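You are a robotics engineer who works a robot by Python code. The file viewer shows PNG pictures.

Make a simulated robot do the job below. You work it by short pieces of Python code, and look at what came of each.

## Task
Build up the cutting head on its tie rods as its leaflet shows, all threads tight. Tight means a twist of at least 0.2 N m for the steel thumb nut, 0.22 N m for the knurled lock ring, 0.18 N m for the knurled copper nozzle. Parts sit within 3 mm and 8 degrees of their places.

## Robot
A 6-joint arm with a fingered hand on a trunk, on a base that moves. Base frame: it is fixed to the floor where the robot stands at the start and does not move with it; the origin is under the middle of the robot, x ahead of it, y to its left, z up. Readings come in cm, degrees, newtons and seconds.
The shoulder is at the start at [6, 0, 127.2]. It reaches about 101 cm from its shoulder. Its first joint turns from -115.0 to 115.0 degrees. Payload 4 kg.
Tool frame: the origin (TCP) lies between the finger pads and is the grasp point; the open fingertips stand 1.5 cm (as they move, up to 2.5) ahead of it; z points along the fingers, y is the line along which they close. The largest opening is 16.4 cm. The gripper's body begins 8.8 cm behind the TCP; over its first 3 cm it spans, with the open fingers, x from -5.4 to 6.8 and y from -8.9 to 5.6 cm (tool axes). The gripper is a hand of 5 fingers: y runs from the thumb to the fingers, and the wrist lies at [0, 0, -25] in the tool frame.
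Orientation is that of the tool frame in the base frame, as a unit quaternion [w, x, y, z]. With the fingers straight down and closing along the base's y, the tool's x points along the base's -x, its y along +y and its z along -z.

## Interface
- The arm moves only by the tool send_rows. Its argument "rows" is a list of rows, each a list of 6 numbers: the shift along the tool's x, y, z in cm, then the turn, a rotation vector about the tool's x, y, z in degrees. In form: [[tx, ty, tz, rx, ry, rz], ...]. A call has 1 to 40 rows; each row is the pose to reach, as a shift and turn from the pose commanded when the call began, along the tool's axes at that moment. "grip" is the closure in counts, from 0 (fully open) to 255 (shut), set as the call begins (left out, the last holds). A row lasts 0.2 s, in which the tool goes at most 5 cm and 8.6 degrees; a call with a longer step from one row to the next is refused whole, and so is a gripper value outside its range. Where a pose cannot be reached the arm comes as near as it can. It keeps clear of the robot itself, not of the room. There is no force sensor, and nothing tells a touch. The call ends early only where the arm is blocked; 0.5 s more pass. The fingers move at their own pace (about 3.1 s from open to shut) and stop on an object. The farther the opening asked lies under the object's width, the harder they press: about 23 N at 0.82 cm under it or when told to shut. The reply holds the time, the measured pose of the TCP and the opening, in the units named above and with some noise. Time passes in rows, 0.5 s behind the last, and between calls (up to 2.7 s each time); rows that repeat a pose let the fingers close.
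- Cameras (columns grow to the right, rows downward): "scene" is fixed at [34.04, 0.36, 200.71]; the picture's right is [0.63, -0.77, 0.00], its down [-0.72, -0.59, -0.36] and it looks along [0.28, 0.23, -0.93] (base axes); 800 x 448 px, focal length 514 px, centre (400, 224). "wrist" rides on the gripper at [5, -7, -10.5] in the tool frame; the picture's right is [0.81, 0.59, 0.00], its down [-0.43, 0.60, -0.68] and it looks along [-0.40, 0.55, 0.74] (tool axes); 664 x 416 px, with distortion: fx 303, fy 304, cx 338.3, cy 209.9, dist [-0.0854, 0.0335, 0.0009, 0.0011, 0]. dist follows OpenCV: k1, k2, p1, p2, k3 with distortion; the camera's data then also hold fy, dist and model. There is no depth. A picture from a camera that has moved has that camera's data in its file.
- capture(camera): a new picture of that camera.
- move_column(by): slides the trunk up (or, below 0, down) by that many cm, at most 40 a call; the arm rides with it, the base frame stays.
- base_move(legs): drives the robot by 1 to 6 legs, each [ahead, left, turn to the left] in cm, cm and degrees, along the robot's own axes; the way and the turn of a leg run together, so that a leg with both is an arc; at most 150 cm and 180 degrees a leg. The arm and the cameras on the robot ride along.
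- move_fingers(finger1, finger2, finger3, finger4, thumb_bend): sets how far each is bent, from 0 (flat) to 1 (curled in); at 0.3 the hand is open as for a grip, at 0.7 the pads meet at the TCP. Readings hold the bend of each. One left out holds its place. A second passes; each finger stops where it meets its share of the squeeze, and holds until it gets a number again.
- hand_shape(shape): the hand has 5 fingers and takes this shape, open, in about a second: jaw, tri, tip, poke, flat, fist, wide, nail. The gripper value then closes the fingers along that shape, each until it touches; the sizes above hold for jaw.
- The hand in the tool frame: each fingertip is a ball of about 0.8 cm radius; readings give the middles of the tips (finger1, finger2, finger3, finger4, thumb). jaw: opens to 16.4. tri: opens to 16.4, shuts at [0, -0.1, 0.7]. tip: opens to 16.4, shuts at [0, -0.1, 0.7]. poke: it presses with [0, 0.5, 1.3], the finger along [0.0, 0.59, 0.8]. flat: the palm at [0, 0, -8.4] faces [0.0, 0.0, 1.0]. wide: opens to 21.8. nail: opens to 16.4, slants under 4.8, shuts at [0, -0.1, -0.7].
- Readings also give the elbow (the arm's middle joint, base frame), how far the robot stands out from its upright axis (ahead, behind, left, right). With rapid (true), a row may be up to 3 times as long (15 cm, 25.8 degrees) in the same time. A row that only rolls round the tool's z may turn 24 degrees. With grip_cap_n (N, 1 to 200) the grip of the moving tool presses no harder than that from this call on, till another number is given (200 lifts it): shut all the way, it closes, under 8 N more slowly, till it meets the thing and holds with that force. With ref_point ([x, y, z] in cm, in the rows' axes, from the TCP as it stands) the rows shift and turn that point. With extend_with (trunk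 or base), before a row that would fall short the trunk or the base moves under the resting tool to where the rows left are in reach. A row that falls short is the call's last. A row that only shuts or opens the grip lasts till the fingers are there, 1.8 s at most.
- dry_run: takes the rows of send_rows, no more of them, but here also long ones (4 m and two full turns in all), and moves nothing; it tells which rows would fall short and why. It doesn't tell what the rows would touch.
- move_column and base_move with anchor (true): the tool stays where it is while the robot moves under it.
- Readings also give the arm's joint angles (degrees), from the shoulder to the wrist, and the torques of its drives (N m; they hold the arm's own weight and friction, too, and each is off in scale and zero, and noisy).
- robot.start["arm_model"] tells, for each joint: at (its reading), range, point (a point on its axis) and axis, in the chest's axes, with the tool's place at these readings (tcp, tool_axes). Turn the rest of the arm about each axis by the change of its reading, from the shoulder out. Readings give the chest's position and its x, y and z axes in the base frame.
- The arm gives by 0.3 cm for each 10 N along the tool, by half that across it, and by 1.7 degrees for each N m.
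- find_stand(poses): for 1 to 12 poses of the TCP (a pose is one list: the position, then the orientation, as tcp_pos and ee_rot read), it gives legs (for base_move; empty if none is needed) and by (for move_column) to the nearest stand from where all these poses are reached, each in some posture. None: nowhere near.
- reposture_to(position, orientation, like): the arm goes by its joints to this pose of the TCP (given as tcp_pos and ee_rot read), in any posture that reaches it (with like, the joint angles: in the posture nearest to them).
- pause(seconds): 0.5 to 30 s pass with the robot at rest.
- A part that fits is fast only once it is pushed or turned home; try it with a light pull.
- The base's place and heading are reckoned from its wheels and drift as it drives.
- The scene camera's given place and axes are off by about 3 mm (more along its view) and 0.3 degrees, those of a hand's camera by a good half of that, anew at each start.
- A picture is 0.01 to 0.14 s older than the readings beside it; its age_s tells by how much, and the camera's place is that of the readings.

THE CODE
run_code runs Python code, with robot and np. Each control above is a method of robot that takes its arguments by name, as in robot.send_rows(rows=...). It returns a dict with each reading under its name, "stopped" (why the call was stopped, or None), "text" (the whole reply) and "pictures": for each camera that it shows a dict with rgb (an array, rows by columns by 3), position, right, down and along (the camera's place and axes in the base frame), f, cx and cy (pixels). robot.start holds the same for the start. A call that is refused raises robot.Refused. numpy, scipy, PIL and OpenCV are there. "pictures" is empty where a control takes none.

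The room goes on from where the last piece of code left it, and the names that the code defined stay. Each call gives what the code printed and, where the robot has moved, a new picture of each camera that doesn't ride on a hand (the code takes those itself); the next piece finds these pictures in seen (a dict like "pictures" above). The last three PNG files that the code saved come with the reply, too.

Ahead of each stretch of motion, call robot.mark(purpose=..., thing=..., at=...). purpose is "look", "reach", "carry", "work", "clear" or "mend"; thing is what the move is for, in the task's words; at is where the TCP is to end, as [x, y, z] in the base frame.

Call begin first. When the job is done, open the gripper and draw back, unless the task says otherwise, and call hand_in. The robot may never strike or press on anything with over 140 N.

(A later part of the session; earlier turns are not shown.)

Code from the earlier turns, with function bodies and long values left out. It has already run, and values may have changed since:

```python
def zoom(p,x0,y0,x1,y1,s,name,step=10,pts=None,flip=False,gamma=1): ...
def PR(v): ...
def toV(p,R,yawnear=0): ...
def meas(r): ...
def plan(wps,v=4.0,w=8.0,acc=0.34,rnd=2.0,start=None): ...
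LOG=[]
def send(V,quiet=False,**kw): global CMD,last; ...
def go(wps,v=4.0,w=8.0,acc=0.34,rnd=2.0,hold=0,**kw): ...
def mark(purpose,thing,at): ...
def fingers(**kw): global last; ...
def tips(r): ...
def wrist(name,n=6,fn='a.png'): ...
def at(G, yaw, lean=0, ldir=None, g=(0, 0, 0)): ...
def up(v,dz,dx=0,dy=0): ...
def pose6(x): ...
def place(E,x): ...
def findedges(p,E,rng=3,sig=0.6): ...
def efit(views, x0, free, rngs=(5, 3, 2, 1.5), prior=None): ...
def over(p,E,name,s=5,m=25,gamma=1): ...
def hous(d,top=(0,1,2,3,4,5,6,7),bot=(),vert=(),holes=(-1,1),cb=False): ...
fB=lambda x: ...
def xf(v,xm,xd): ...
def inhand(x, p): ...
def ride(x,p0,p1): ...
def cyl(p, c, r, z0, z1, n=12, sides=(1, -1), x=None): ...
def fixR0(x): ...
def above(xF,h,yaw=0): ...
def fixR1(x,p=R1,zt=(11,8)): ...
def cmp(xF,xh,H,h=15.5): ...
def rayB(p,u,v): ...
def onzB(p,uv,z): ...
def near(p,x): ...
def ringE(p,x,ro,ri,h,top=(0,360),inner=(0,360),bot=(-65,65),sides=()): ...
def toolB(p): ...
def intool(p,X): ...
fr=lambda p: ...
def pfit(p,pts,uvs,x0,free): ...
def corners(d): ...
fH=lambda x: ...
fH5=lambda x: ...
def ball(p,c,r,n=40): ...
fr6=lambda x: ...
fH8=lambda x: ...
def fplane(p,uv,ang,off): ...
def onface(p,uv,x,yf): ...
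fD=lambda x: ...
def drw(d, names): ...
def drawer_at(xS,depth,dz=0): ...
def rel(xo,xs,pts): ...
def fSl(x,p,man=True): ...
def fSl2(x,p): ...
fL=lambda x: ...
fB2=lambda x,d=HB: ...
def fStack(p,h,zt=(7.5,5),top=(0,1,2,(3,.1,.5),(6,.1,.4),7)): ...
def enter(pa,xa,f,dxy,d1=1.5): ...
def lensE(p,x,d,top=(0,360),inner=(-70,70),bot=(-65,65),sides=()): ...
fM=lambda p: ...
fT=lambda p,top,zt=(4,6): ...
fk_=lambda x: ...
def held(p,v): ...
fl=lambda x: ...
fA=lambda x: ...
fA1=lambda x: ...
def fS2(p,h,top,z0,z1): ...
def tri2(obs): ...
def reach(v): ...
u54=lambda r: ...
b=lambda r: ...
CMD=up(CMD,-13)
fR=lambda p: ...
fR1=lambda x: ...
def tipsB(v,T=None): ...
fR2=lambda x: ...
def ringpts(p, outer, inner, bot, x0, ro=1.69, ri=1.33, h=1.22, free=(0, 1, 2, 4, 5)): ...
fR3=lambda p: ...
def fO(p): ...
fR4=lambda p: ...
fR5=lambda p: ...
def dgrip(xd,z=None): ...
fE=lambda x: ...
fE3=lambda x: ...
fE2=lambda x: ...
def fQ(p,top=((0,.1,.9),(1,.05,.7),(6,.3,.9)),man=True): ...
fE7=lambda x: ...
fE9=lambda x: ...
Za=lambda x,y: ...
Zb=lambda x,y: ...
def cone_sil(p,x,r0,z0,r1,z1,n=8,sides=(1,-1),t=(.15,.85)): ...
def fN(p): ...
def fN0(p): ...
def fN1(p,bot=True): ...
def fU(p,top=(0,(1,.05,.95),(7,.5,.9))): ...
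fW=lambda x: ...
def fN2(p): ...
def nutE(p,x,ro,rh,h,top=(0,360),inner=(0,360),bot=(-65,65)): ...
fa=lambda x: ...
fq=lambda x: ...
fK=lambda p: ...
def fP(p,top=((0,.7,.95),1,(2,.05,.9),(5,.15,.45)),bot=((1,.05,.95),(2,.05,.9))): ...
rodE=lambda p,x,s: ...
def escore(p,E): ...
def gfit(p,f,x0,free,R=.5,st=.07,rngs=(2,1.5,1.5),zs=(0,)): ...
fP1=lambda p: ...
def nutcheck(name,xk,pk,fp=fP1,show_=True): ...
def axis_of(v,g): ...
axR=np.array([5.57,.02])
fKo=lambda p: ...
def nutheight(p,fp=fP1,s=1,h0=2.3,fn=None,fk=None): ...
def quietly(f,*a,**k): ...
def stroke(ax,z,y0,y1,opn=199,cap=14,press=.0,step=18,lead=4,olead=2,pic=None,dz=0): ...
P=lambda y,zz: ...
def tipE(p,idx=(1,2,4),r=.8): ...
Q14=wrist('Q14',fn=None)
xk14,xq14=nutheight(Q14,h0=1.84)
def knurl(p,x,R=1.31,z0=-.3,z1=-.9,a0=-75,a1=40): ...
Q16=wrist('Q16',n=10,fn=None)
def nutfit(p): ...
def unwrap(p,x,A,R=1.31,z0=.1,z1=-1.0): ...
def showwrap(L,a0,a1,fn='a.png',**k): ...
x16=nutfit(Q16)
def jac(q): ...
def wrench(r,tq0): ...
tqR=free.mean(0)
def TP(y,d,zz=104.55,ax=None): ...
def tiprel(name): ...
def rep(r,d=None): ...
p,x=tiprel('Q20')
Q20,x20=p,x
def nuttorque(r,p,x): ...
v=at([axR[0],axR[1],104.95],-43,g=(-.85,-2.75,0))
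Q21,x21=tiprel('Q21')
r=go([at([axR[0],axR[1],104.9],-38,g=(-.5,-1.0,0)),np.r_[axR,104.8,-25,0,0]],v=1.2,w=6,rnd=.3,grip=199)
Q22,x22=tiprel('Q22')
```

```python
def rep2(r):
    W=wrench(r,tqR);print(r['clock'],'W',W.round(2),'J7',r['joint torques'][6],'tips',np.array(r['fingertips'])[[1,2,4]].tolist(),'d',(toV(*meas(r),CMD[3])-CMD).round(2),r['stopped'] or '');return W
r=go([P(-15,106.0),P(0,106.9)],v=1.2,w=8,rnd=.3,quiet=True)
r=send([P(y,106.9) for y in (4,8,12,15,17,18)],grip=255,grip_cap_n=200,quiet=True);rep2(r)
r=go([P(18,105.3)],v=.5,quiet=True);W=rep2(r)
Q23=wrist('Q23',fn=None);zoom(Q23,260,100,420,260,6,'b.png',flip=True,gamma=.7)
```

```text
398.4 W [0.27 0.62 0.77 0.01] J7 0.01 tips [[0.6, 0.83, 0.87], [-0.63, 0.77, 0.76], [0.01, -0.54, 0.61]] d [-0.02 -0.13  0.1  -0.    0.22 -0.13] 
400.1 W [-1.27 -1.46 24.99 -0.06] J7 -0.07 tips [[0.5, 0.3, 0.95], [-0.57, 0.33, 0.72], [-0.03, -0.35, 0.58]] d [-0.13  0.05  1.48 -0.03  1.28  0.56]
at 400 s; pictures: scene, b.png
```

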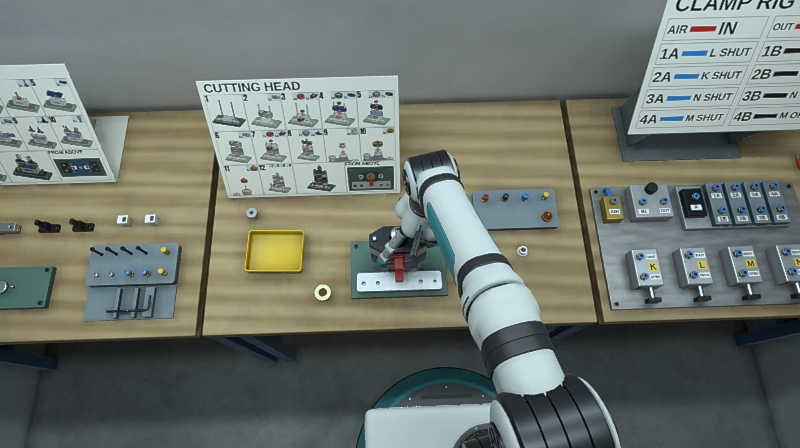

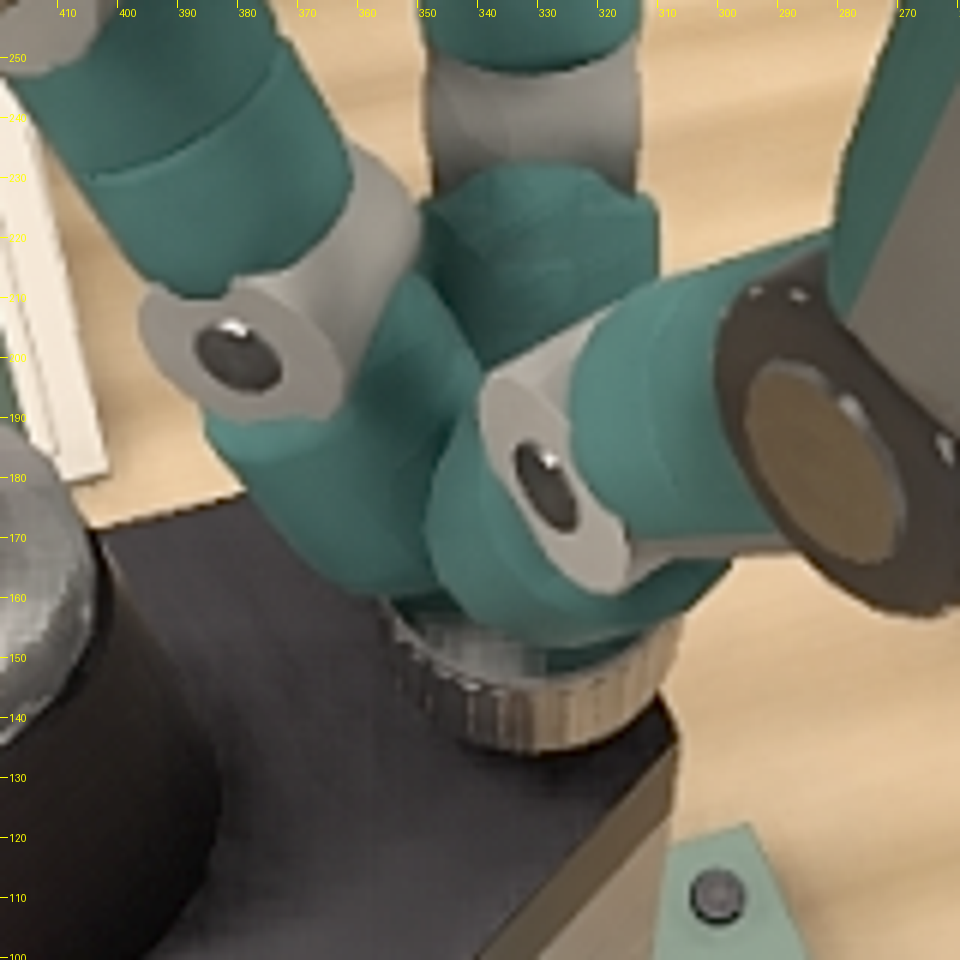

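```python
f=lambda x:ringE(Q23,x,1.29,.5,1.12,top=(-60,50),inner=None,bot=(-60,60))
x23=gfit(Q23,f,np.r_[5.55,-.12,104.72,0,0,0],[0,1],R=.42,zs=(-.1,0,.1));print(intool(Q23,x23[:3]))
r=send([P(y,105.3) for y in (13,8,3)],quiet=True);W=rep2(r)
r=send([P(y,105.3) for y in (-1,-5)],quiet=True);W=rep2(r)
Q24=wrist('Q24',fn=None)
f=lambda x:ringE(Q24,x,1.29,.5,1.12,top=(-60,50),inner=None,bot=(-60,60))
x24=gfit(Q24,f,np.r_[5.55,-.12,104.72,0,0,0],[0,1],R=.42,zs=(-.1,0,.1));print(intool(Q24,x24[:3]))
showwrap([(Q14,xk14),(Q23,x23),(Q24,x24)],160,310)
zoom(Q24,260,100,420,260,6,'b.png',flip=True,gamma=.7)
```

```text
fit [  5.57  -0.12 104.82   0.     0.     0.  ] med 0.19 in 0.88 sd [0.01 0.  ]
[-0.09829218 -0.05940944  1.91045228]
401.2 W [-4.34  0.02 25.17  0.07] J7 0.07 tips [[0.51, 0.29, 1.0], [-0.57, 0.33, 0.72], [-0.03, -0.35, 0.58]] d [-0.22 -0.    1.45  0.32  1.08  0.4 ] 
402.0 W [-5.48  1.73 24.89  0.02] J7 0.04 tips [[0.62, 0.23, 0.89], [-0.57, 0.33, 0.72], [-0.03, -0.35, 0.58]] d [-0.24  0.02  1.44 -0.04  1.17  0.47] 
fit [  5.69   0.09 104.62   0.     0.     0.  ] med 0.18 in 0.96 sd [0.01 0.  ]
[-0.32469531  0.15159467  2.11947832]
at 402 s; pictures: scene, a.png, b.png
```

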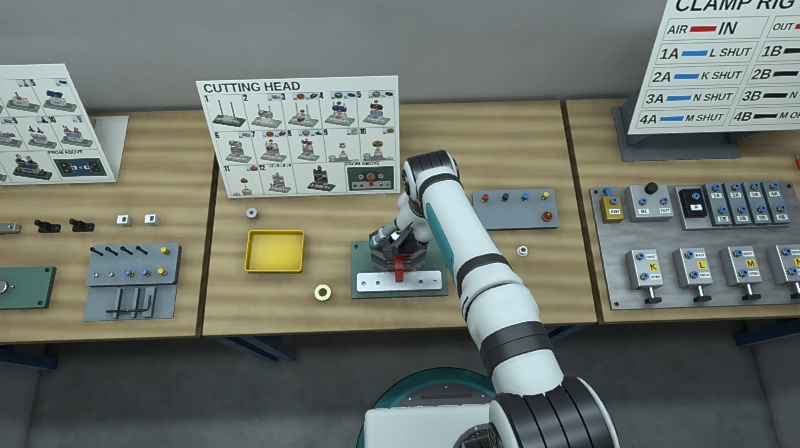

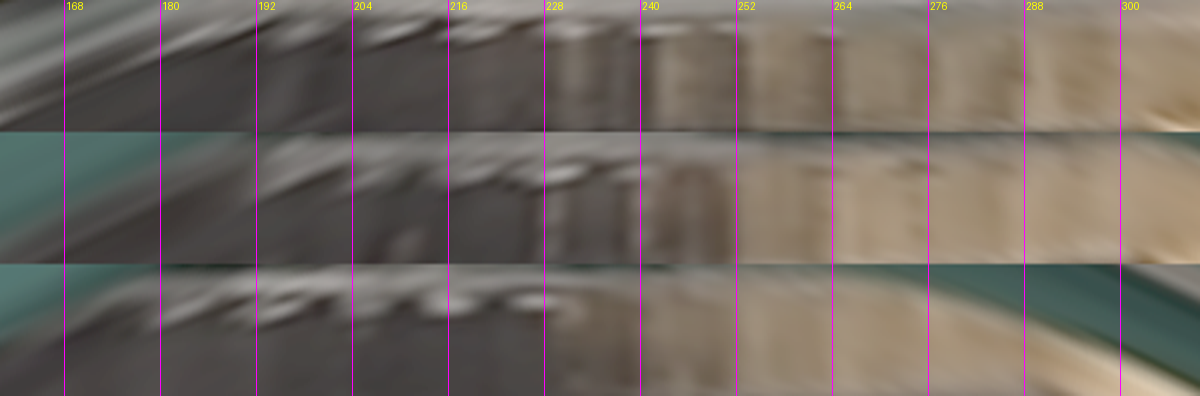

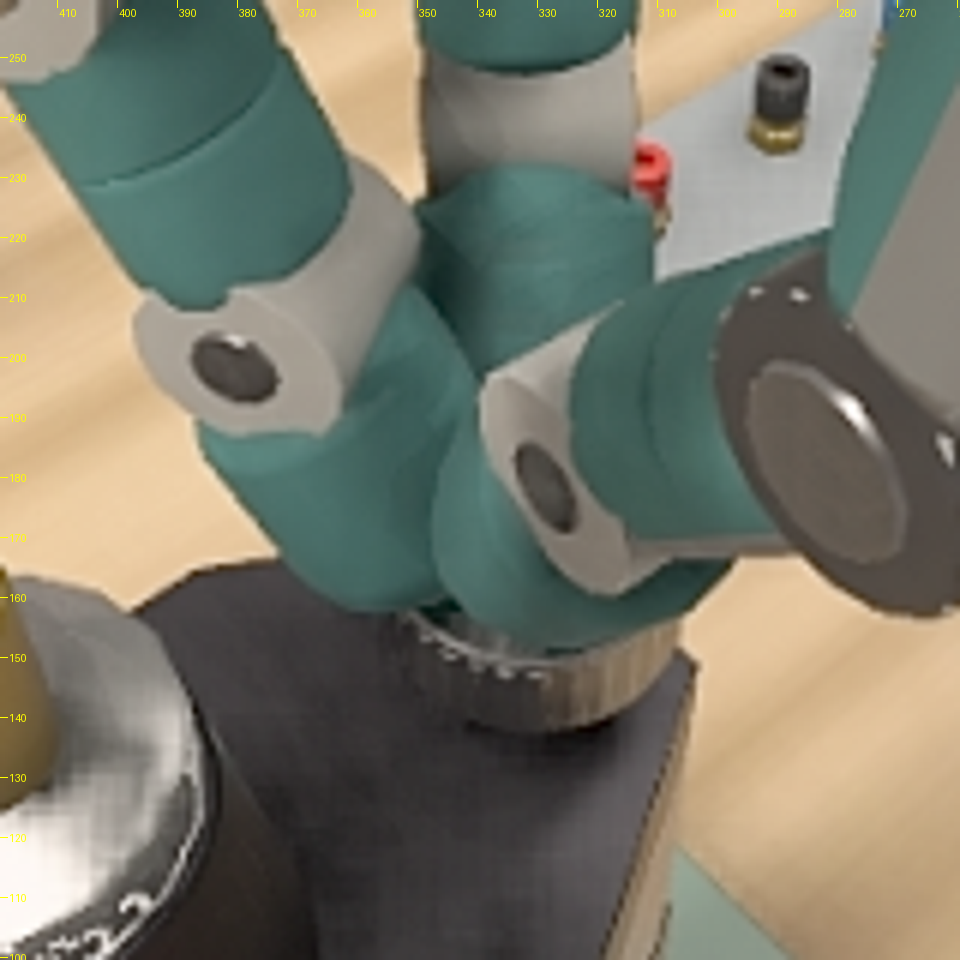

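```python
def shift(v,tx,ty,tz=0):
    p,R=PR(v);w=np.array(v,float).copy();w[:3]+=R@[tx,ty,tz];return w
for i in range(2):
    r=send([shift(CMD,-.02,.22),shift(CMD,-.04,.45)],quiet=True);W=rep2(r)
    p=wrist('Q25',fn=None);f=lambda x:ringE(p,x,1.29,.5,1.12,top=(-60,50),inner=None,bot=(-60,60))
    x=gfit(p,f,np.r_[5.55,-.12,104.72,0,0,0],[0,1],R=.42);c_=intool(p,x[:3]);print(c_.round(2),'twist',(W[3]-(c_[0]*W[1]-c_[1]*W[0])/100).round(3),'ratio',(np.hypot(*W[:2])/W[2]).round(2))
Q25,x25=p,x
showwrap([(Q14,xk14),(Q24,x24),(Q25,x25)],160,310)
zoom(Q25,260,100,420,260,6,'b.png',flip=True,gamma=.7)
```

```text
402.6 W [-5.38  6.84 25.89  0.01] J7 0.01 tips [[0.76, 0.05, 0.87], [-0.48, 0.41, 0.67], [-0.03, -0.35, 0.58]] d [-0.26 -0.34  1.26 -0.04  0.92  0.49] 
fit [  5.61  -0.13 104.72   0.     0.     0.  ] med 0.16 in 0.96 sd [0.01 0.  ]
[-0.12 -0.12  1.89] twist 0.023 ratio 0.34
403.4 W [-2.77 12.85 26.05  0.03] J7 0.03 tips [[0.91, -0.05, 0.79], [-0.48, 0.43, 0.56], [0.0, -0.58, 0.53]] d [-0.07 -0.49  1.33  0.01  0.45  0.43] 
fit [  5.62  -0.08 104.72   0.     0.     0.  ] med 0.33 in 0.78 sd [0.01 0.01]
[-0.03 -0.34  1.95] twist 0.04 ratio 0.5
at 403 s; pictures: scene, a.png, b.png
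```

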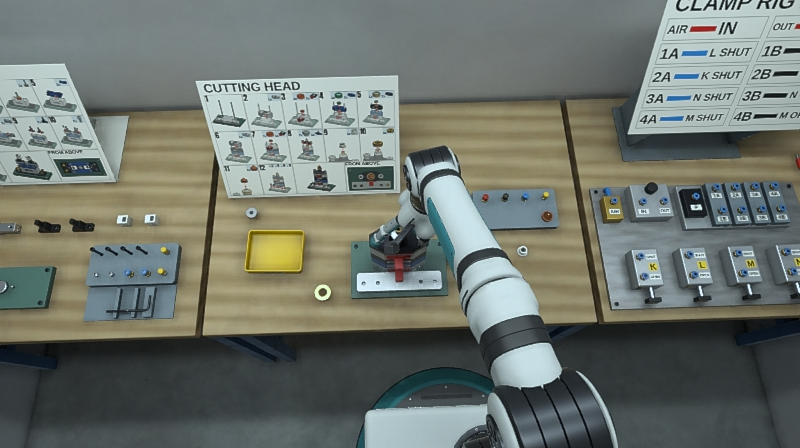

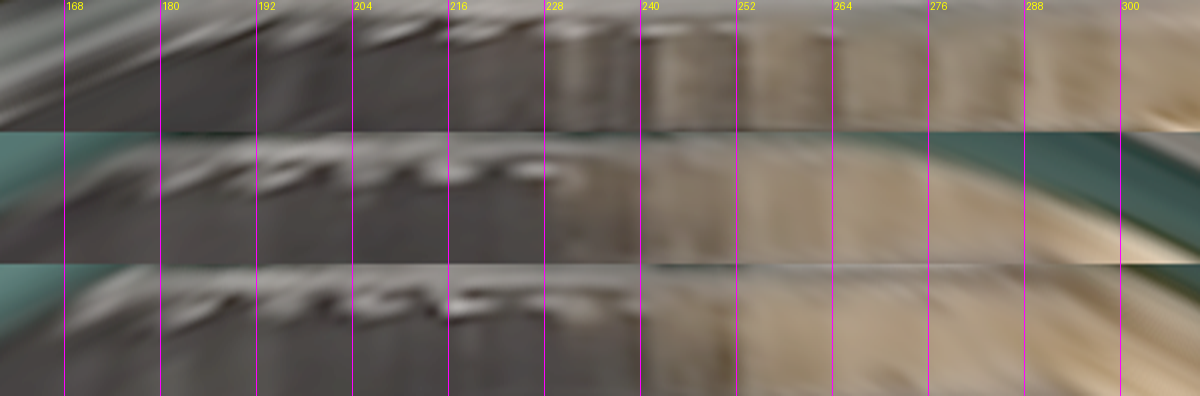

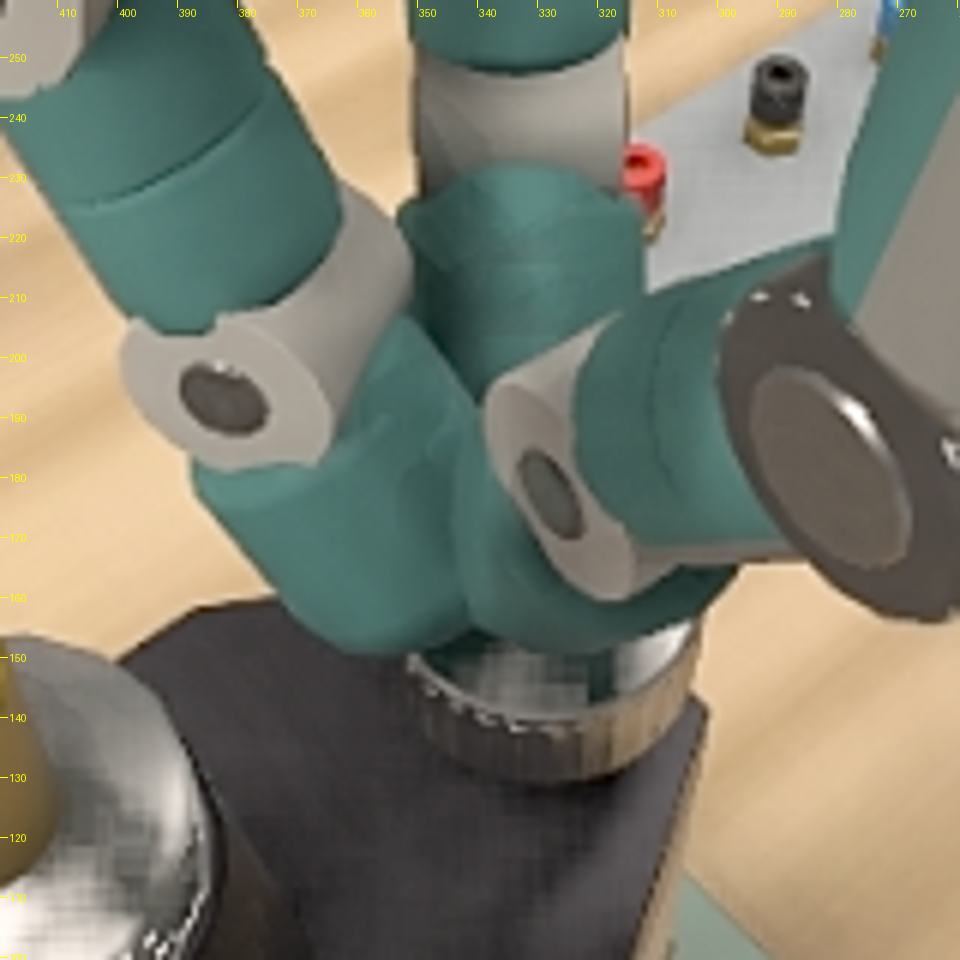

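```python
def toppic(name):
    p=wrist(name,n=8,fn=None);f=lambda x:ringE(p,x,1.29,.5,1.12,top=(-60,50),inner=None,bot=(-60,60))
    x=quietly(gfit,p,f,np.r_[5.55,-.12,104.72,0,0,0],[0,1],R=.42);c_=intool(p,x[:3]);W=wrench(p['r'],tqR);print(c_.round(2),'twist',(W[3]-(c_[0]*W[1]-c_[1]*W[0])/100).round(3));return p,x
v0=shift(P(-5,105.3),.3,0)
r=send([(CMD+v0)/2,v0],quiet=True);rep2(r);Q26,x26=toppic('Q26')
v=CMD.copy();v[3]-=5.5
r=send([v],quiet=True);rep2(r);Q27,x27=toppic('Q27')
showwrap([(Q14,xk14),(Q26,x26),(Q27,x27)],160,310)
```

```text
404.3 W [ 0.37  0.21 25.02 -0.  ] J7 -0.02 tips [[0.62, 0.2, 0.95], [-0.53, 0.48, 0.72], [-0.05, -0.43, 0.63]] d [-0.05 -0.02  1.52 -0.15  1.04  0.17] 
fit [  5.61  -0.2  104.72   0.     0.     0.  ] med 0.21 in 0.9 sd [0.01 0.01]
[-0.25  0.02  2.01] twist -0.004
405.1 W [ 1.59  1.1  24.91 -0.04] J7 -0.05 tips [[0.62, 0.2, 0.95], [-0.53, 0.48, 0.72], [-0.05, -0.43, 0.63]] d [-0.05 -0.05  1.3   0.02  1.27  0.2 ] 
fit [  5.71  -0.12 104.72   0.     0.     0.  ] med 0.22 in 0.9 sd [0.01 0.01]
[-0.3   0.08  2.04] twist -0.032
at 405 s; pictures: scene, a.png
```

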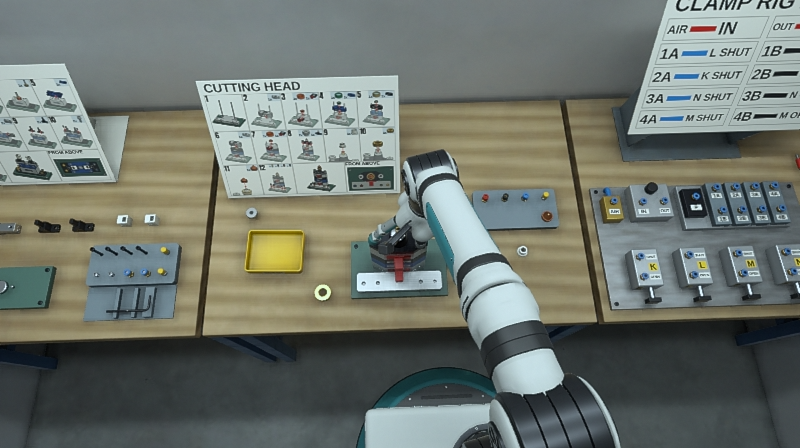

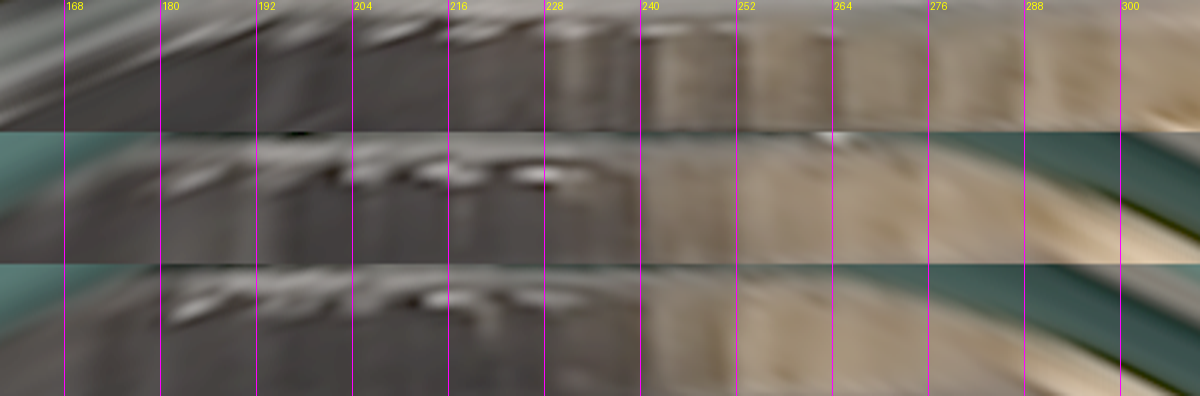

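```python
r=go([P(-8,107.1),P(21,107.1)],v=1.2,w=8,rnd=.3,quiet=True)
r=fingers(finger1=.615,finger2=.615,finger3=.615,finger4=.615,thumb_bend=.615)
r=go([P(21,106.6)],v=.1,quiet=True);tips(r)
```

```text
bend [0.47, 0.59, 0.61, 0.47, 0.61] r [5.33 2.24 2.57 5.23 2.6 ] z [1.33 1.42 0.83 1.38 0.56] lat [-0.06  0.    0.06  0.05  0.04] w 3.7
bend [0.61, 0.6, 0.61, 0.61, 0.61] r [2.65 2.68 2.69 2.63 2.68] z [0.69 0.74 0.78 0.75 0.67] lat [-0.05  0.03 -0.06  0.02  0.01] w 1.61
at 410 s; pictures: scene
```

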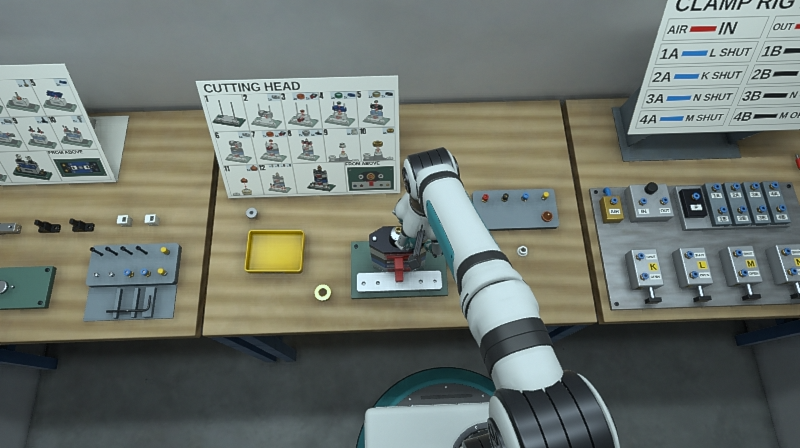

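```python
import inspect
def rep5(r,tq=None):
    W=wrench(r,tqR if tq is None else tq);T=np.array(r['fingertips'])
    print(r['clock'],'W',W.round(2),'J7',r['joint torques'][6],'r',np.hypot(T[:,0],T[:,1]).round(2),'ang',(np.degrees(np.arctan2(T[:,1],T[:,0]))-np.array([-18,54,126,-162,-90])).round(1),'z',T[:,2],'d',(toV(*meas(r),CMD[3])-CMD).round(2),r['stopped'] or '');return W
r=go([P(21,104.75)],v=1.0,quiet=True);rep5(r)
r=fingers(finger1=.72,finger2=.72,finger3=.72,finger4=.72,thumb_bend=.72);rep5(r)
p=wrist('T0')
```

```text
411.1 W [ 0.44  0.45  0.35 -0.04] J7 -0.07 r [2.65 2.62 2.69 2.63 2.68] ang [ 1.1  0.5  1.3 -0.5 -0.2] z [0.69 0.69 0.78 0.75 0.67] d [ 0.1  -0.12 -0.01  0.06 -0.16  0.03] 
bend [0.64, 0.62, 0.63, 0.65, 0.7] r [1.62 2.09 1.89 1.52 0.97] z [1.02 1.11 1.09 0.85 0.8 ] lat [ 0.08  0.04 -0.12 -0.01 -0.01] w 0.14
412.4 W [ 1.05 12.42  6.5  -0.03] J7 -0.07 r [1.62 2.09 1.9  1.52 0.97] ang [-3.  -1.   3.7  0.4  0.6] z [1.02 1.11 1.09 0.85 0.8 ] d [ 0.23 -0.53  0.37  0.19 -0.25 -0.04]
at 412 s; pictures: scene, a.png
```

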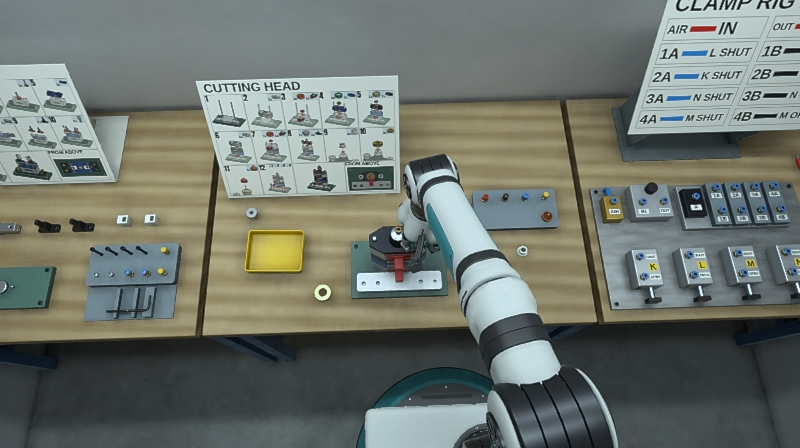

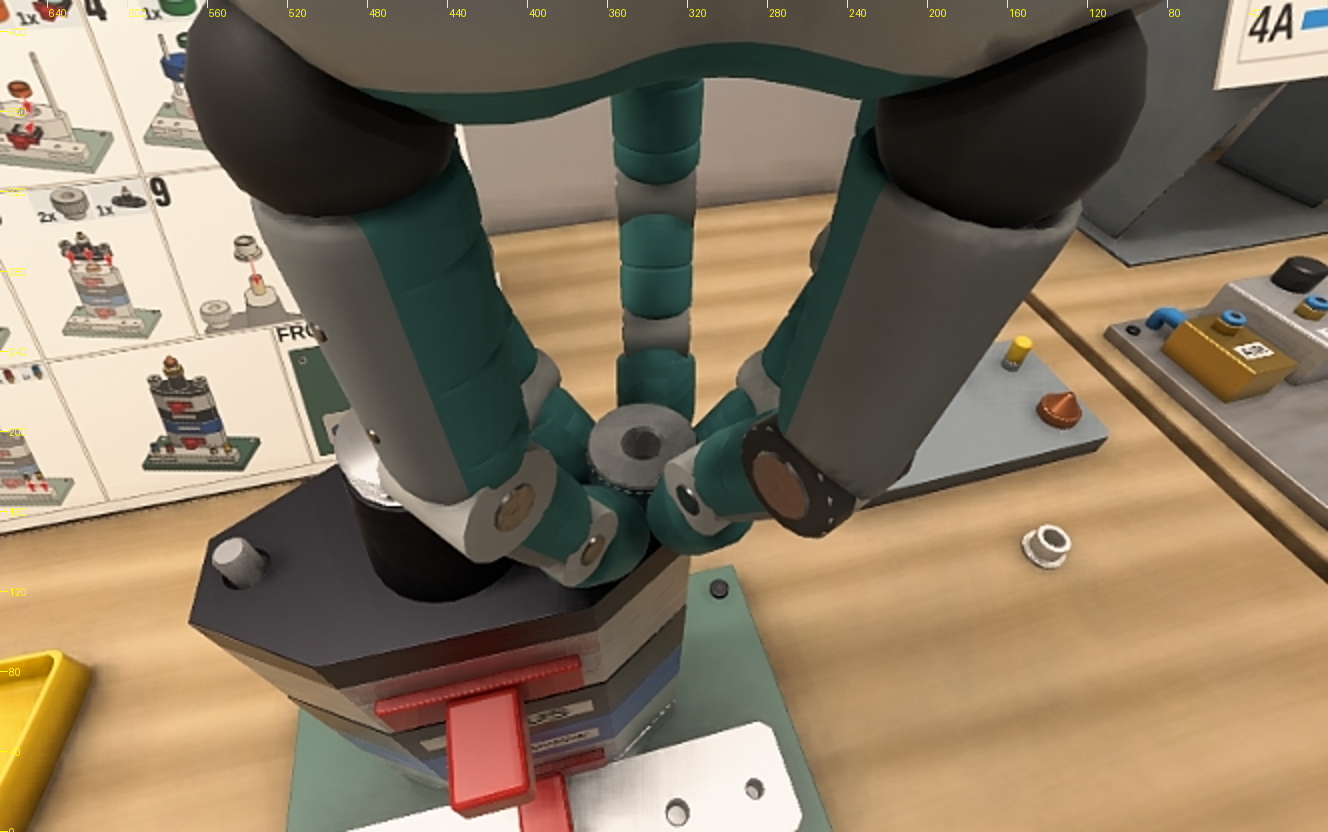

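```python
for y in [18,15,12]:
    r=send([P(y,104.75)],quiet=True);W=rep5(r)
    if W[3]>.3: break
p=wrist('T1')
```

```text
413.1 W [ 1.46 14.21 10.32 -0.04] J7 -0.06 r [1.46 2.03 1.84 1.26 0.97] ang [-10.1 -12.4  11.6  10.    0.6] z [0.99 1.09 1.11 0.84 0.59] d [ 0.29 -0.52  0.26  0.22 -0.19 -0.13] 
413.8 W [ 3.75 13.41  6.12  0.08] J7 0.07 r [1.29 2.11 1.47 1.04 0.88] ang [-21.4 -25.1  29.5  18.8  -1.3] z [0.98 1.16 1.03 0.91 0.62] d [ 0.42 -0.62  0.3  -0.12 -0.12  0.19] 
414.6 W [ 4.76 13.71  7.13  0.03] J7 0.02 r [1.38 1.85 1.35 0.93 0.8 ] ang [-34.4 -42.4  53.2  38.    2.9] z [1.03 0.95 0.96 0.91 0.79] d [ 0.39 -0.65  0.36  0.13 -0.1  -0.06]
at 415 s; pictures: scene, a.png
```

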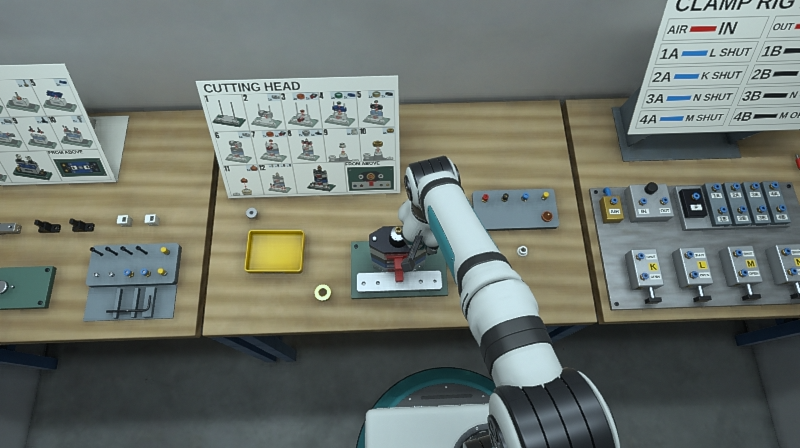

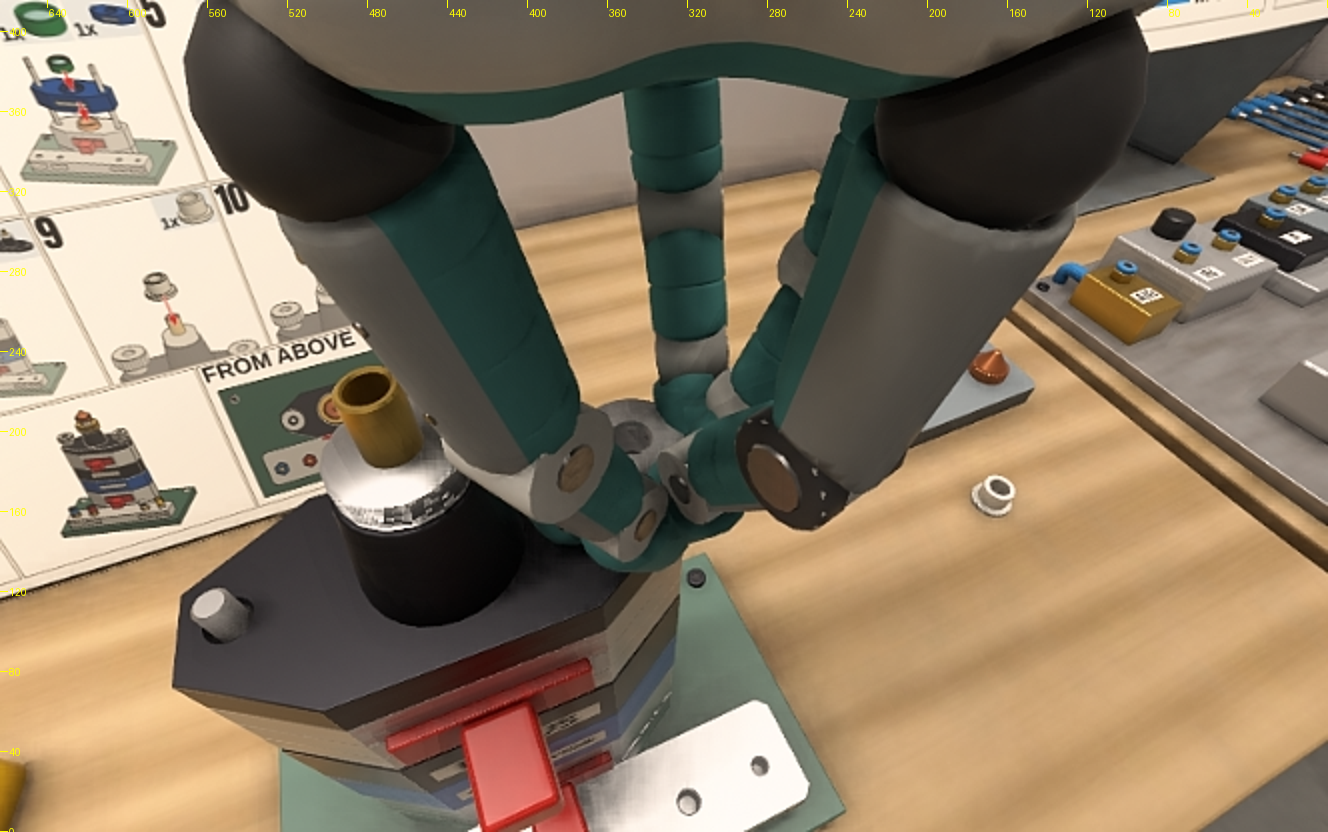

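```python
TH=np.radians([-18,54,126,198,-90])
def rl(T):
    T=np.array(T);return (T[:,0]*np.cos(TH)+T[:,1]*np.sin(TH)).round(2),(-T[:,0]*np.sin(TH)+T[:,1]*np.cos(TH)).round(2),T[:,2]
for c,r in LOG:
    if r['clock']>352:
        W=wrench(r,tqR);a,l,z=rl(r['fingertips'])
        print(r['clock'],c[[0,1,2,3]].round(2),'W',W.round(2),'J7',r['joint torques'][6],'r',a[[1,2,4]],'l',l[[1,2,4]],'z',z[[1,2,4]],'d',(toV(*meas(r),c[3])-c)[:4].round(2))
```

```text
352.7 [  5.57   0.02 104.81  18.  ] W [-0.14 -0.14 -0.31  0.01] J7 0.0 r [2.59 2.67 2.63] l [-0.05  0.08 -0.02] z [0.69 0.5  0.64] d [-0.14 -0.21 -0.15  0.44]
354.7 [  5.57   0.02 104.78 -54.  ] W [ 0.6  -1.01  0.06 -0.04] J7 -0.06 r [1.91 1.95 1.68] l [-0.01 -0.06 -0.06] z [0.58 0.6  0.63] d [-0.05 -0.1  -0.06 -0.15]
356.4 [  5.57   0.02 104.78  18.  ] W [-0.45 -0.27 -0.28  0.02] J7 0.0 r [2.61 2.69 2.66] l [-0.03 -0.05 -0.05] z [0.72 0.65 0.55] d [-0.11 -0.02 -0.08  0.47]
358.4 [  5.57   0.02 104.75 -54.  ] W [ 0.6  -1.55 -2.55  0.1 ] J7 0.08 r [1.75 1.67 1.82] l [-0.05 -0.07  0.03] z [0.71 0.53 0.57] d [0.01 0.07 0.05 0.1 ]
360.1 [  5.57   0.02 104.78  18.  ] W [ 0.05 -0.09 -0.19  0.01] J7 0.01 r [2.52 2.58 2.65] l [ 0.03 -0.07 -0.01] z [0.71 0.65 0.56] d [ 0.04 -0.16 -0.04  0.22]
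362.5 [  5.57   0.02 104.78 -54.  ] W [-0.03 -1.22 -1.35 -0.04] J7 -0.06 r [1.66 1.56 1.39] l [-0.11 -0.11 -0.02] z [0.45 0.56 0.48] d [-0.09 -0.04 -0.08  0.1 ]
364.4 [  5.57   0.02 104.76  18.  ] W [ 0.04 -0.01 -0.03 -0.01] J7 -0.01 r [2.59 2.58 2.64] l [ 0.05 -0.06  0.04] z [0.57 0.73 0.67] d [-0.04 -0.03  0.09  0.22]
366.8 [  5.57   0.02 104.76 -54.  ] W [2.11 0.49 0.48 0.03] J7 0.01 r [1.45 1.46 1.44] l [ 0.01 -0.11 -0.07] z [0.48 0.47 0.45] d [ 0.08 -0.11  0.06  0.1 ]
368.7 [  5.57   0.02 104.74  18.  ] W [-0.36 -0.28 -0.13  0.01] J7 0.0 r [2.55 2.57 2.62] l [ 0.01 -0.    0.05] z [0.67 0.53 0.65] d [ 0.05 -0.2   0.05 -0.  ]
370.9 [  5.57   0.02 104.74 -54.  ] W [-4.98  0.15 -1.77  0.06] J7 0.06 r [1.21 1.56 1.45] l [-0.41 -0.39 -0.02] z [0.42 0.49 0.41] d [-0.14  0.18  0.03 -0.15]
372.8 [  5.57   0.02 104.72  18.  ] W [ 0.04 -0.22 -0.24 -0.07] J7 -0.08 r [2.6  2.59 2.61] l [ 0.06 -0.05 -0.  ] z [0.62 0.72 0.73] d [ 0.08 -0.12 -0.05 -0.14]
375.1 [  5.57   0.02 104.72 -54.  ] W [-6.32  2.66 -3.    0.17] J7 0.16 r [1.4  1.73 1.76] l [-0.28 -0.59  0.02] z [0.36 0.57 0.58] d [-0.19  0.17  0.08  0.17]
377.0 [  5.57   0.02 104.74  18.  ] W [-0.12  0.09 -0.03 -0.01] J7 -0.01 r [2.58 2.62 2.59] l [-0.1  -0.06  0.02] z [0.71 0.62 0.73] d [ 0.01 -0.13  0.05  0.22]
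378.5 [  5.57   0.02 104.74  17.5 ] W [-1.14  2.19  0.09 -0.08] J7 -0.09 r [1.75 1.89 1.7 ] l [-0.04 -0.   -0.01] z [0.59 0.64 0.62] d [-0.04 -0.18 -0.01 -0.11]
380.2 [  5.57   0.02 104.74  -6.  ] W [-2.94  2.63 -2.48  0.12] J7 0.11 r [1.63 1.92 1.7 ] l [-0.13 -0.35 -0.01] z [0.58 0.62 0.62] d [-0.06 -0.14  0.02  0.6 ]
381.3 [  5.57   0.02 104.74 -30.  ] W [-6.36  5.23 -1.31  0.07] J7 0.09 r [1.46 1.24 1.29] l [ 0.08  1.18 -0.03] z [0.36 0.28 0.37] d [-0.33 -0.14  0.21  0.05]
383.7 [  5.57   0.02 104.55  18.  ] W [-0.04  0.22  0.34  0.02] J7 0.02 r [2.65 2.63 2.67] l [0.04 0.09 0.07] z [0.58 0.61 0.78] d [ 0.03 -0.12  0.06 -0.14]
385.2 [  5.57   0.02 104.55  17.5 ] W [-0.72  1.59 -0.12  0.02] J7 0.02 r [1.79 1.93 1.64] l [-0.1  -0.18 -0.02] z [0.63 0.57 0.64] d [-0.14 -0.09  0.07 -0.  ]
386.1 [  5.57   0.02 104.55 -22.  ] W [-7.3   3.94 -1.81 -0.  ] J7 0.0 r [1.36 1.68 1.58] l [-0.49 -0.28 -0.03] z [0.4  0.45 0.47] d [-0.24 -0.08 -0.02  0.23]
387.3 [  5.57   0.02 104.55 -27.  ] W [-9.87  2.49 -1.88  0.16] J7 0.17 r [1.39 1.68 1.51] l [-0.1  -0.28 -0.04] z [0.43 0.45 0.62] d [-0.3  -0.03 -0.01  0.71]
389.0 [  5.93   0.73 104.55 -27.  ] W [-1.91  6.39  3.61 -0.03] J7 -0.03 r [2.87 2.87 2.09] l [ 0.02 -0.35  0.08] z [0.45 0.5  0.79] d [-0.07 -0.3   0.19  0.23]
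389.8 [  6.05   0.66 104.55 -37.  ] W [ 0.49  6.01  2.05 -0.05] J7 -0.06 r [2.83 2.87 2.09] l [-0.07 -0.11  0.08] z [0.51 0.63 0.79] d [-0.13 -0.22  0.16  0.22]
390.5 [  6.47   1.22 104.55 -37.  ] W [ 1.69 16.27 12.35 -0.01] J7 0.03 r [2.78 2.87 2.5 ] l [-0.1  -0.11  0.07] z [0.58 0.63 0.9 ] d [-0.24 -0.41  0.32  0.22]
391.3 [  6.89   1.78 104.55 -37.  ] W [ 1.51 19.68 13.2   0.03] J7 0.08 r [2.78 2.76 3.05] l [-0.1  -0.03 -0.03] z [0.58 0.56 1.12] d [-0.24 -0.56  0.38  0.22]
392.0 [  6.89   1.78 104.95 -37.  ] W [ 0.83 14.56  2.66 -0.  ] J7 0.03 r [2.78 2.76 3.05] l [-0.1  -0.03 -0.03] z [0.58 0.56 1.12] d [-0.24 -0.55 -0.04  0.06]
392.6 [  6.81   1.87 104.95 -43.  ] W [ 7.49 13.7   2.48  0.22] J7 0.24 r [2.78 2.76 3.05] l [-0.1  -0.03 -0.03] z [0.58 0.56 1.12] d [-0.12 -0.72  0.02  0.47]
393.4 [  6.82   2.61 104.95 -43.  ] W [-1.89 18.29  1.83 -0.16] J7 -0.13 r [2.78 2.76 3.26] l [-0.1  -0.03 -0.01] z [0.58 0.56 1.15] d [-0.45 -0.5   0.02 -0.02]
395.1 [  5.57   0.02 104.8  -25.  ] W [ 0.13 -0.13 -0.75 -0.03] J7 -0.04 r [2.65 2.53 2.07] l [-0.01  0.04  0.03] z [0.55 0.65 0.53] d [-0.05 -0.26  0.06  0.02]
396.7 [  5.57   0.02 106.9    0.  ] W [-0.06 -0.12 -0.81  0.03] J7 0.02 r [2.65 2.53 2.46] l [-0.01  0.04  0.01] z [0.55 0.65 0.73] d [ 0.   -0.19  0.01 -0.07]
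398.4 [  5.57   0.02 106.9   18.  ] W [0.27 0.62 0.77 0.01] J7 0.01 r [1.02 0.99 0.54] l [0.   0.06 0.01] z [0.87 0.76 0.61] d [-0.02 -0.13  0.1  -0.  ]
400.1 [  5.57   0.02 105.3   18.  ] W [-1.27 -1.46 24.99 -0.06] J7 -0.07 r [0.54 0.6  0.35] l [-0.23  0.27 -0.03] z [0.95 0.72 0.58] d [-0.13  0.05  1.48 -0.03]
401.2 [  5.57   0.02 105.3    3.  ] W [-4.34  0.02 25.17  0.07] J7 0.07 r [0.53 0.6  0.35] l [-0.24  0.27 -0.03] z [1.   0.72 0.58] d [-0.22 -0.    1.45  0.32]
402.0 [  5.57   0.02 105.3   -5.  ] W [-5.48  1.73 24.89  0.02] J7 0.04 r [0.55 0.6  0.35] l [-0.37  0.27 -0.03] z [0.89 0.72 0.58] d [-0.24  0.02  1.44 -0.04]
402.6 [  5.65   0.46 105.3   -5.  ] W [-5.38  6.84 25.89  0.01] J7 0.01 r [0.49 0.61 0.35] l [-0.59  0.15 -0.03] z [0.87 0.67 0.58] d [-0.26 -0.34  1.26 -0.04]
403.4 [  5.73   0.91 105.3   -5.  ] W [-2.77 12.85 26.05  0.03] J7 0.03 r [0.49 0.63 0.58] l [-0.77  0.14 -0.  ] z [0.79 0.56 0.53] d [-0.07 -0.49  1.33  0.01]
404.3 [  5.27   0.05 105.3   -5.  ] W [ 0.37  0.21 25.02 -0.  ] J7 -0.02 r [0.53 0.7  0.43] l [-0.38  0.15 -0.05] z [0.95 0.72 0.63] d [-0.05 -0.02  1.52 -0.15]
405.1 [  5.27   0.05 105.3  -10.5 ] W [ 1.59  1.1  24.91 -0.04] J7 -0.05 r [0.53 0.7  0.43] l [-0.38  0.15 -0.05] z [0.95 0.72 0.63] d [-0.05 -0.05  1.3   0.02]
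406.8 [  5.57   0.02 107.1   21.  ] W [-0.15 -0.16 -0.86  0.02] J7 0.02 r [0.66 0.84 0.31] l [-0.35  0.02 -0.04] z [1.04 0.73 0.58] d [-0.05 -0.1   0.04  0.19]
409.9 [  5.57   0.02 106.6   21.  ] W [ 0.03  0.09 -0.23  0.01] J7 0.0 r [2.68 2.69 2.68] l [-0.03  0.06 -0.01] z [0.74 0.78 0.67] d [ 0.04 -0.11 -0.02  0.06]
411.1 [  5.57   0.02 104.75  21.  ] W [ 0.44  0.45  0.35 -0.04] J7 -0.07 r [2.62 2.69 2.68] l [ 0.02  0.06 -0.01] z [0.69 0.78 0.67] d [ 0.1  -0.12 -0.01  0.06]
413.1 [  5.57   0.02 104.75  18.  ] W [ 1.46 14.21 10.32 -0.04] J7 -0.06 r [1.99 1.8  0.97] l [-0.44  0.37  0.01] z [1.09 1.11 0.59] d [ 0.29 -0.52  0.26  0.22]
413.8 [  5.57   0.02 104.75  15.  ] W [ 3.75 13.41  6.12  0.08] J7 0.07 r [1.91 1.28 0.88] l [-0.9   0.73 -0.02] z [1.16 1.03 0.62] d [ 0.42 -0.62  0.3  -0.12]
414.6 [  5.57   0.02 104.75  12.  ] W [ 4.76 13.71  7.13  0.03] J7 0.02 r [1.36 0.81 0.8 ] l [-1.25  1.08  0.04] z [0.95 0.96 0.79] d [ 0.39 -0.65  0.36  0.13]
at 415 s; pictures: none, as the robot has not moved
```

```python
def fpts(v,rs):
    p,R=PR(v);out=[]
    for th,r in zip(TH,rs):
        u=np.array([np.cos(th),np.sin(th),0.]);ez=np.array([0,0,1.])
        if r>10.5: tip=u*11.8-1.0*ez;kn=u*9.5-6*ez
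        else: tip=u*r+.8*ez;kn=u*(5.2+.47*r)-(4+.15*(r-2.66))*ez
        ba=u*5-11*ez
        S=np.r_[np.linspace(tip,kn,14),np.linspace(kn,ba,8)];out.append(S@R.T+p)
    return np.array(out)
def dcyl(Q,c,r0,r1,z0,z1):
    rho=np.hypot(Q[...,0]-c[0],Q[...,1]-c[1]);z=Q[...,2];zs=np.linspace(z0,z1,14);rr=np.linspace(r0,r1,14)
    return np.min(np.hypot(np.maximum(rho[...,None]-rr,0),z[...,None]-zs),-1)
cC=np.array([.76,-.06]);nR=np.array([5.57,.0]);nL=np.array([-4.04,0.])
OBS={'cone':(cC,1.95,1.5,102.8,105.83),'collar':(cC,1.37,1.37,105.83,106.64),'tube':(cC,.58,.58,106.64,108.25),'nutR':(nR,1.32,1.32,103.5,104.65)}
def clear(V,rs,obs=None,rad=1.0):
    obs=obs or OBS;res={}
    for k,o in obs.items():
        D=np.array([dcyl(fpts(v,rs),*o).min(1) for v in np.atleast_2d(V)])-rad
        res[k]=D.min(0).round(2).tolist()
    return res
u=lambda a:np.array([np.cos(np.radians(a)),np.sin(np.radians(a))])
def thumbpose(n,al,d,yaw,rt,z):
    t=n+d*u(al);c=t-rt*u(270+yaw);return np.r_[c,z,yaw,0,0]
rs=[2.66]*4+[5.5]
A0_=thumbpose(nR,-25,2.6,-10,5.5,104.8);print(A0_)
W_=[P(14,107.4),np.r_[7.2,1.2,107.6,5,0,0],up(A0_,2.0),A0_]
V=plan(W_,2.5,8,.34,1.5);print(len(V));print(V.round(2))
for k,v_ in clear(V[2:],rs).items(): print(k,v_)
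```

```text
[  8.88146522   4.31763516 104.8        -10.           0.           0.        ]
7
[[  5.57   0.02 105.48  12.55   0.     0.  ]
 [  5.73   0.14 106.92  12.73   0.     0.  ]
 [  6.92   1.08 107.52   6.31   0.     0.  ]
 [  7.83   2.36 107.3   -0.58   0.     0.  ]
 [  8.6    3.79 106.82  -7.46   0.     0.  ]
 [  8.88   4.31 105.53  -9.96   0.     0.  ]
 [  8.88   4.32 104.8  -10.     0.     0.  ]]
cone [1.34, 2.96, 5.79, 6.34, 4.41]
collar [0.98, 2.99, 5.86, 6.41, 4.88]
tube [0.8, 3.74, 6.65, 7.2, 5.68]
nutR [0.87, 1.72, 2.64, 2.38, 0.28]
at 415 s; pictures: none, as the robot has not moved
```

```python
mark('work','first thumb nut',A0_)
r=fingers(finger1=.61,finger2=.61,finger3=.61,finger4=.61,thumb_bend=b(5.5))
r=go(W_,v=2.5,rnd=1.5,quiet=True);rep5(r)
p=wrist('T2')
def readings(n=8):
    R=[robot.capture(camera='wrist') for i in range(n)];return R
R=readings(3);print([ (x.get('clock'),x.get('joint torques')) for x in R])
```

```text
bend [0.58, 0.58, 0.59, 0.58, 0.53] r [2.93 2.92 2.71 2.86 4.5 ] z [1.12 1.09 1.14 1.1  0.7 ] lat [-0.04  0.08 -0.11 -0.07 -0.02] w 2.97
417.8 W [-0.09  0.34 -1.03 -0.05] J7 -0.07 r [2.65 2.64 2.66 2.77 5.48] ang [ 0.7 -0.5 -0.6  1.  -0.2] z [0.79 0.69 0.61 0.71 0.61] d [ 0.    0.05 -0.05  0.19  0.25 -0.03] 
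[(None, None), (None, None), (None, None)]
at 418 s; pictures: scene, a.png
```

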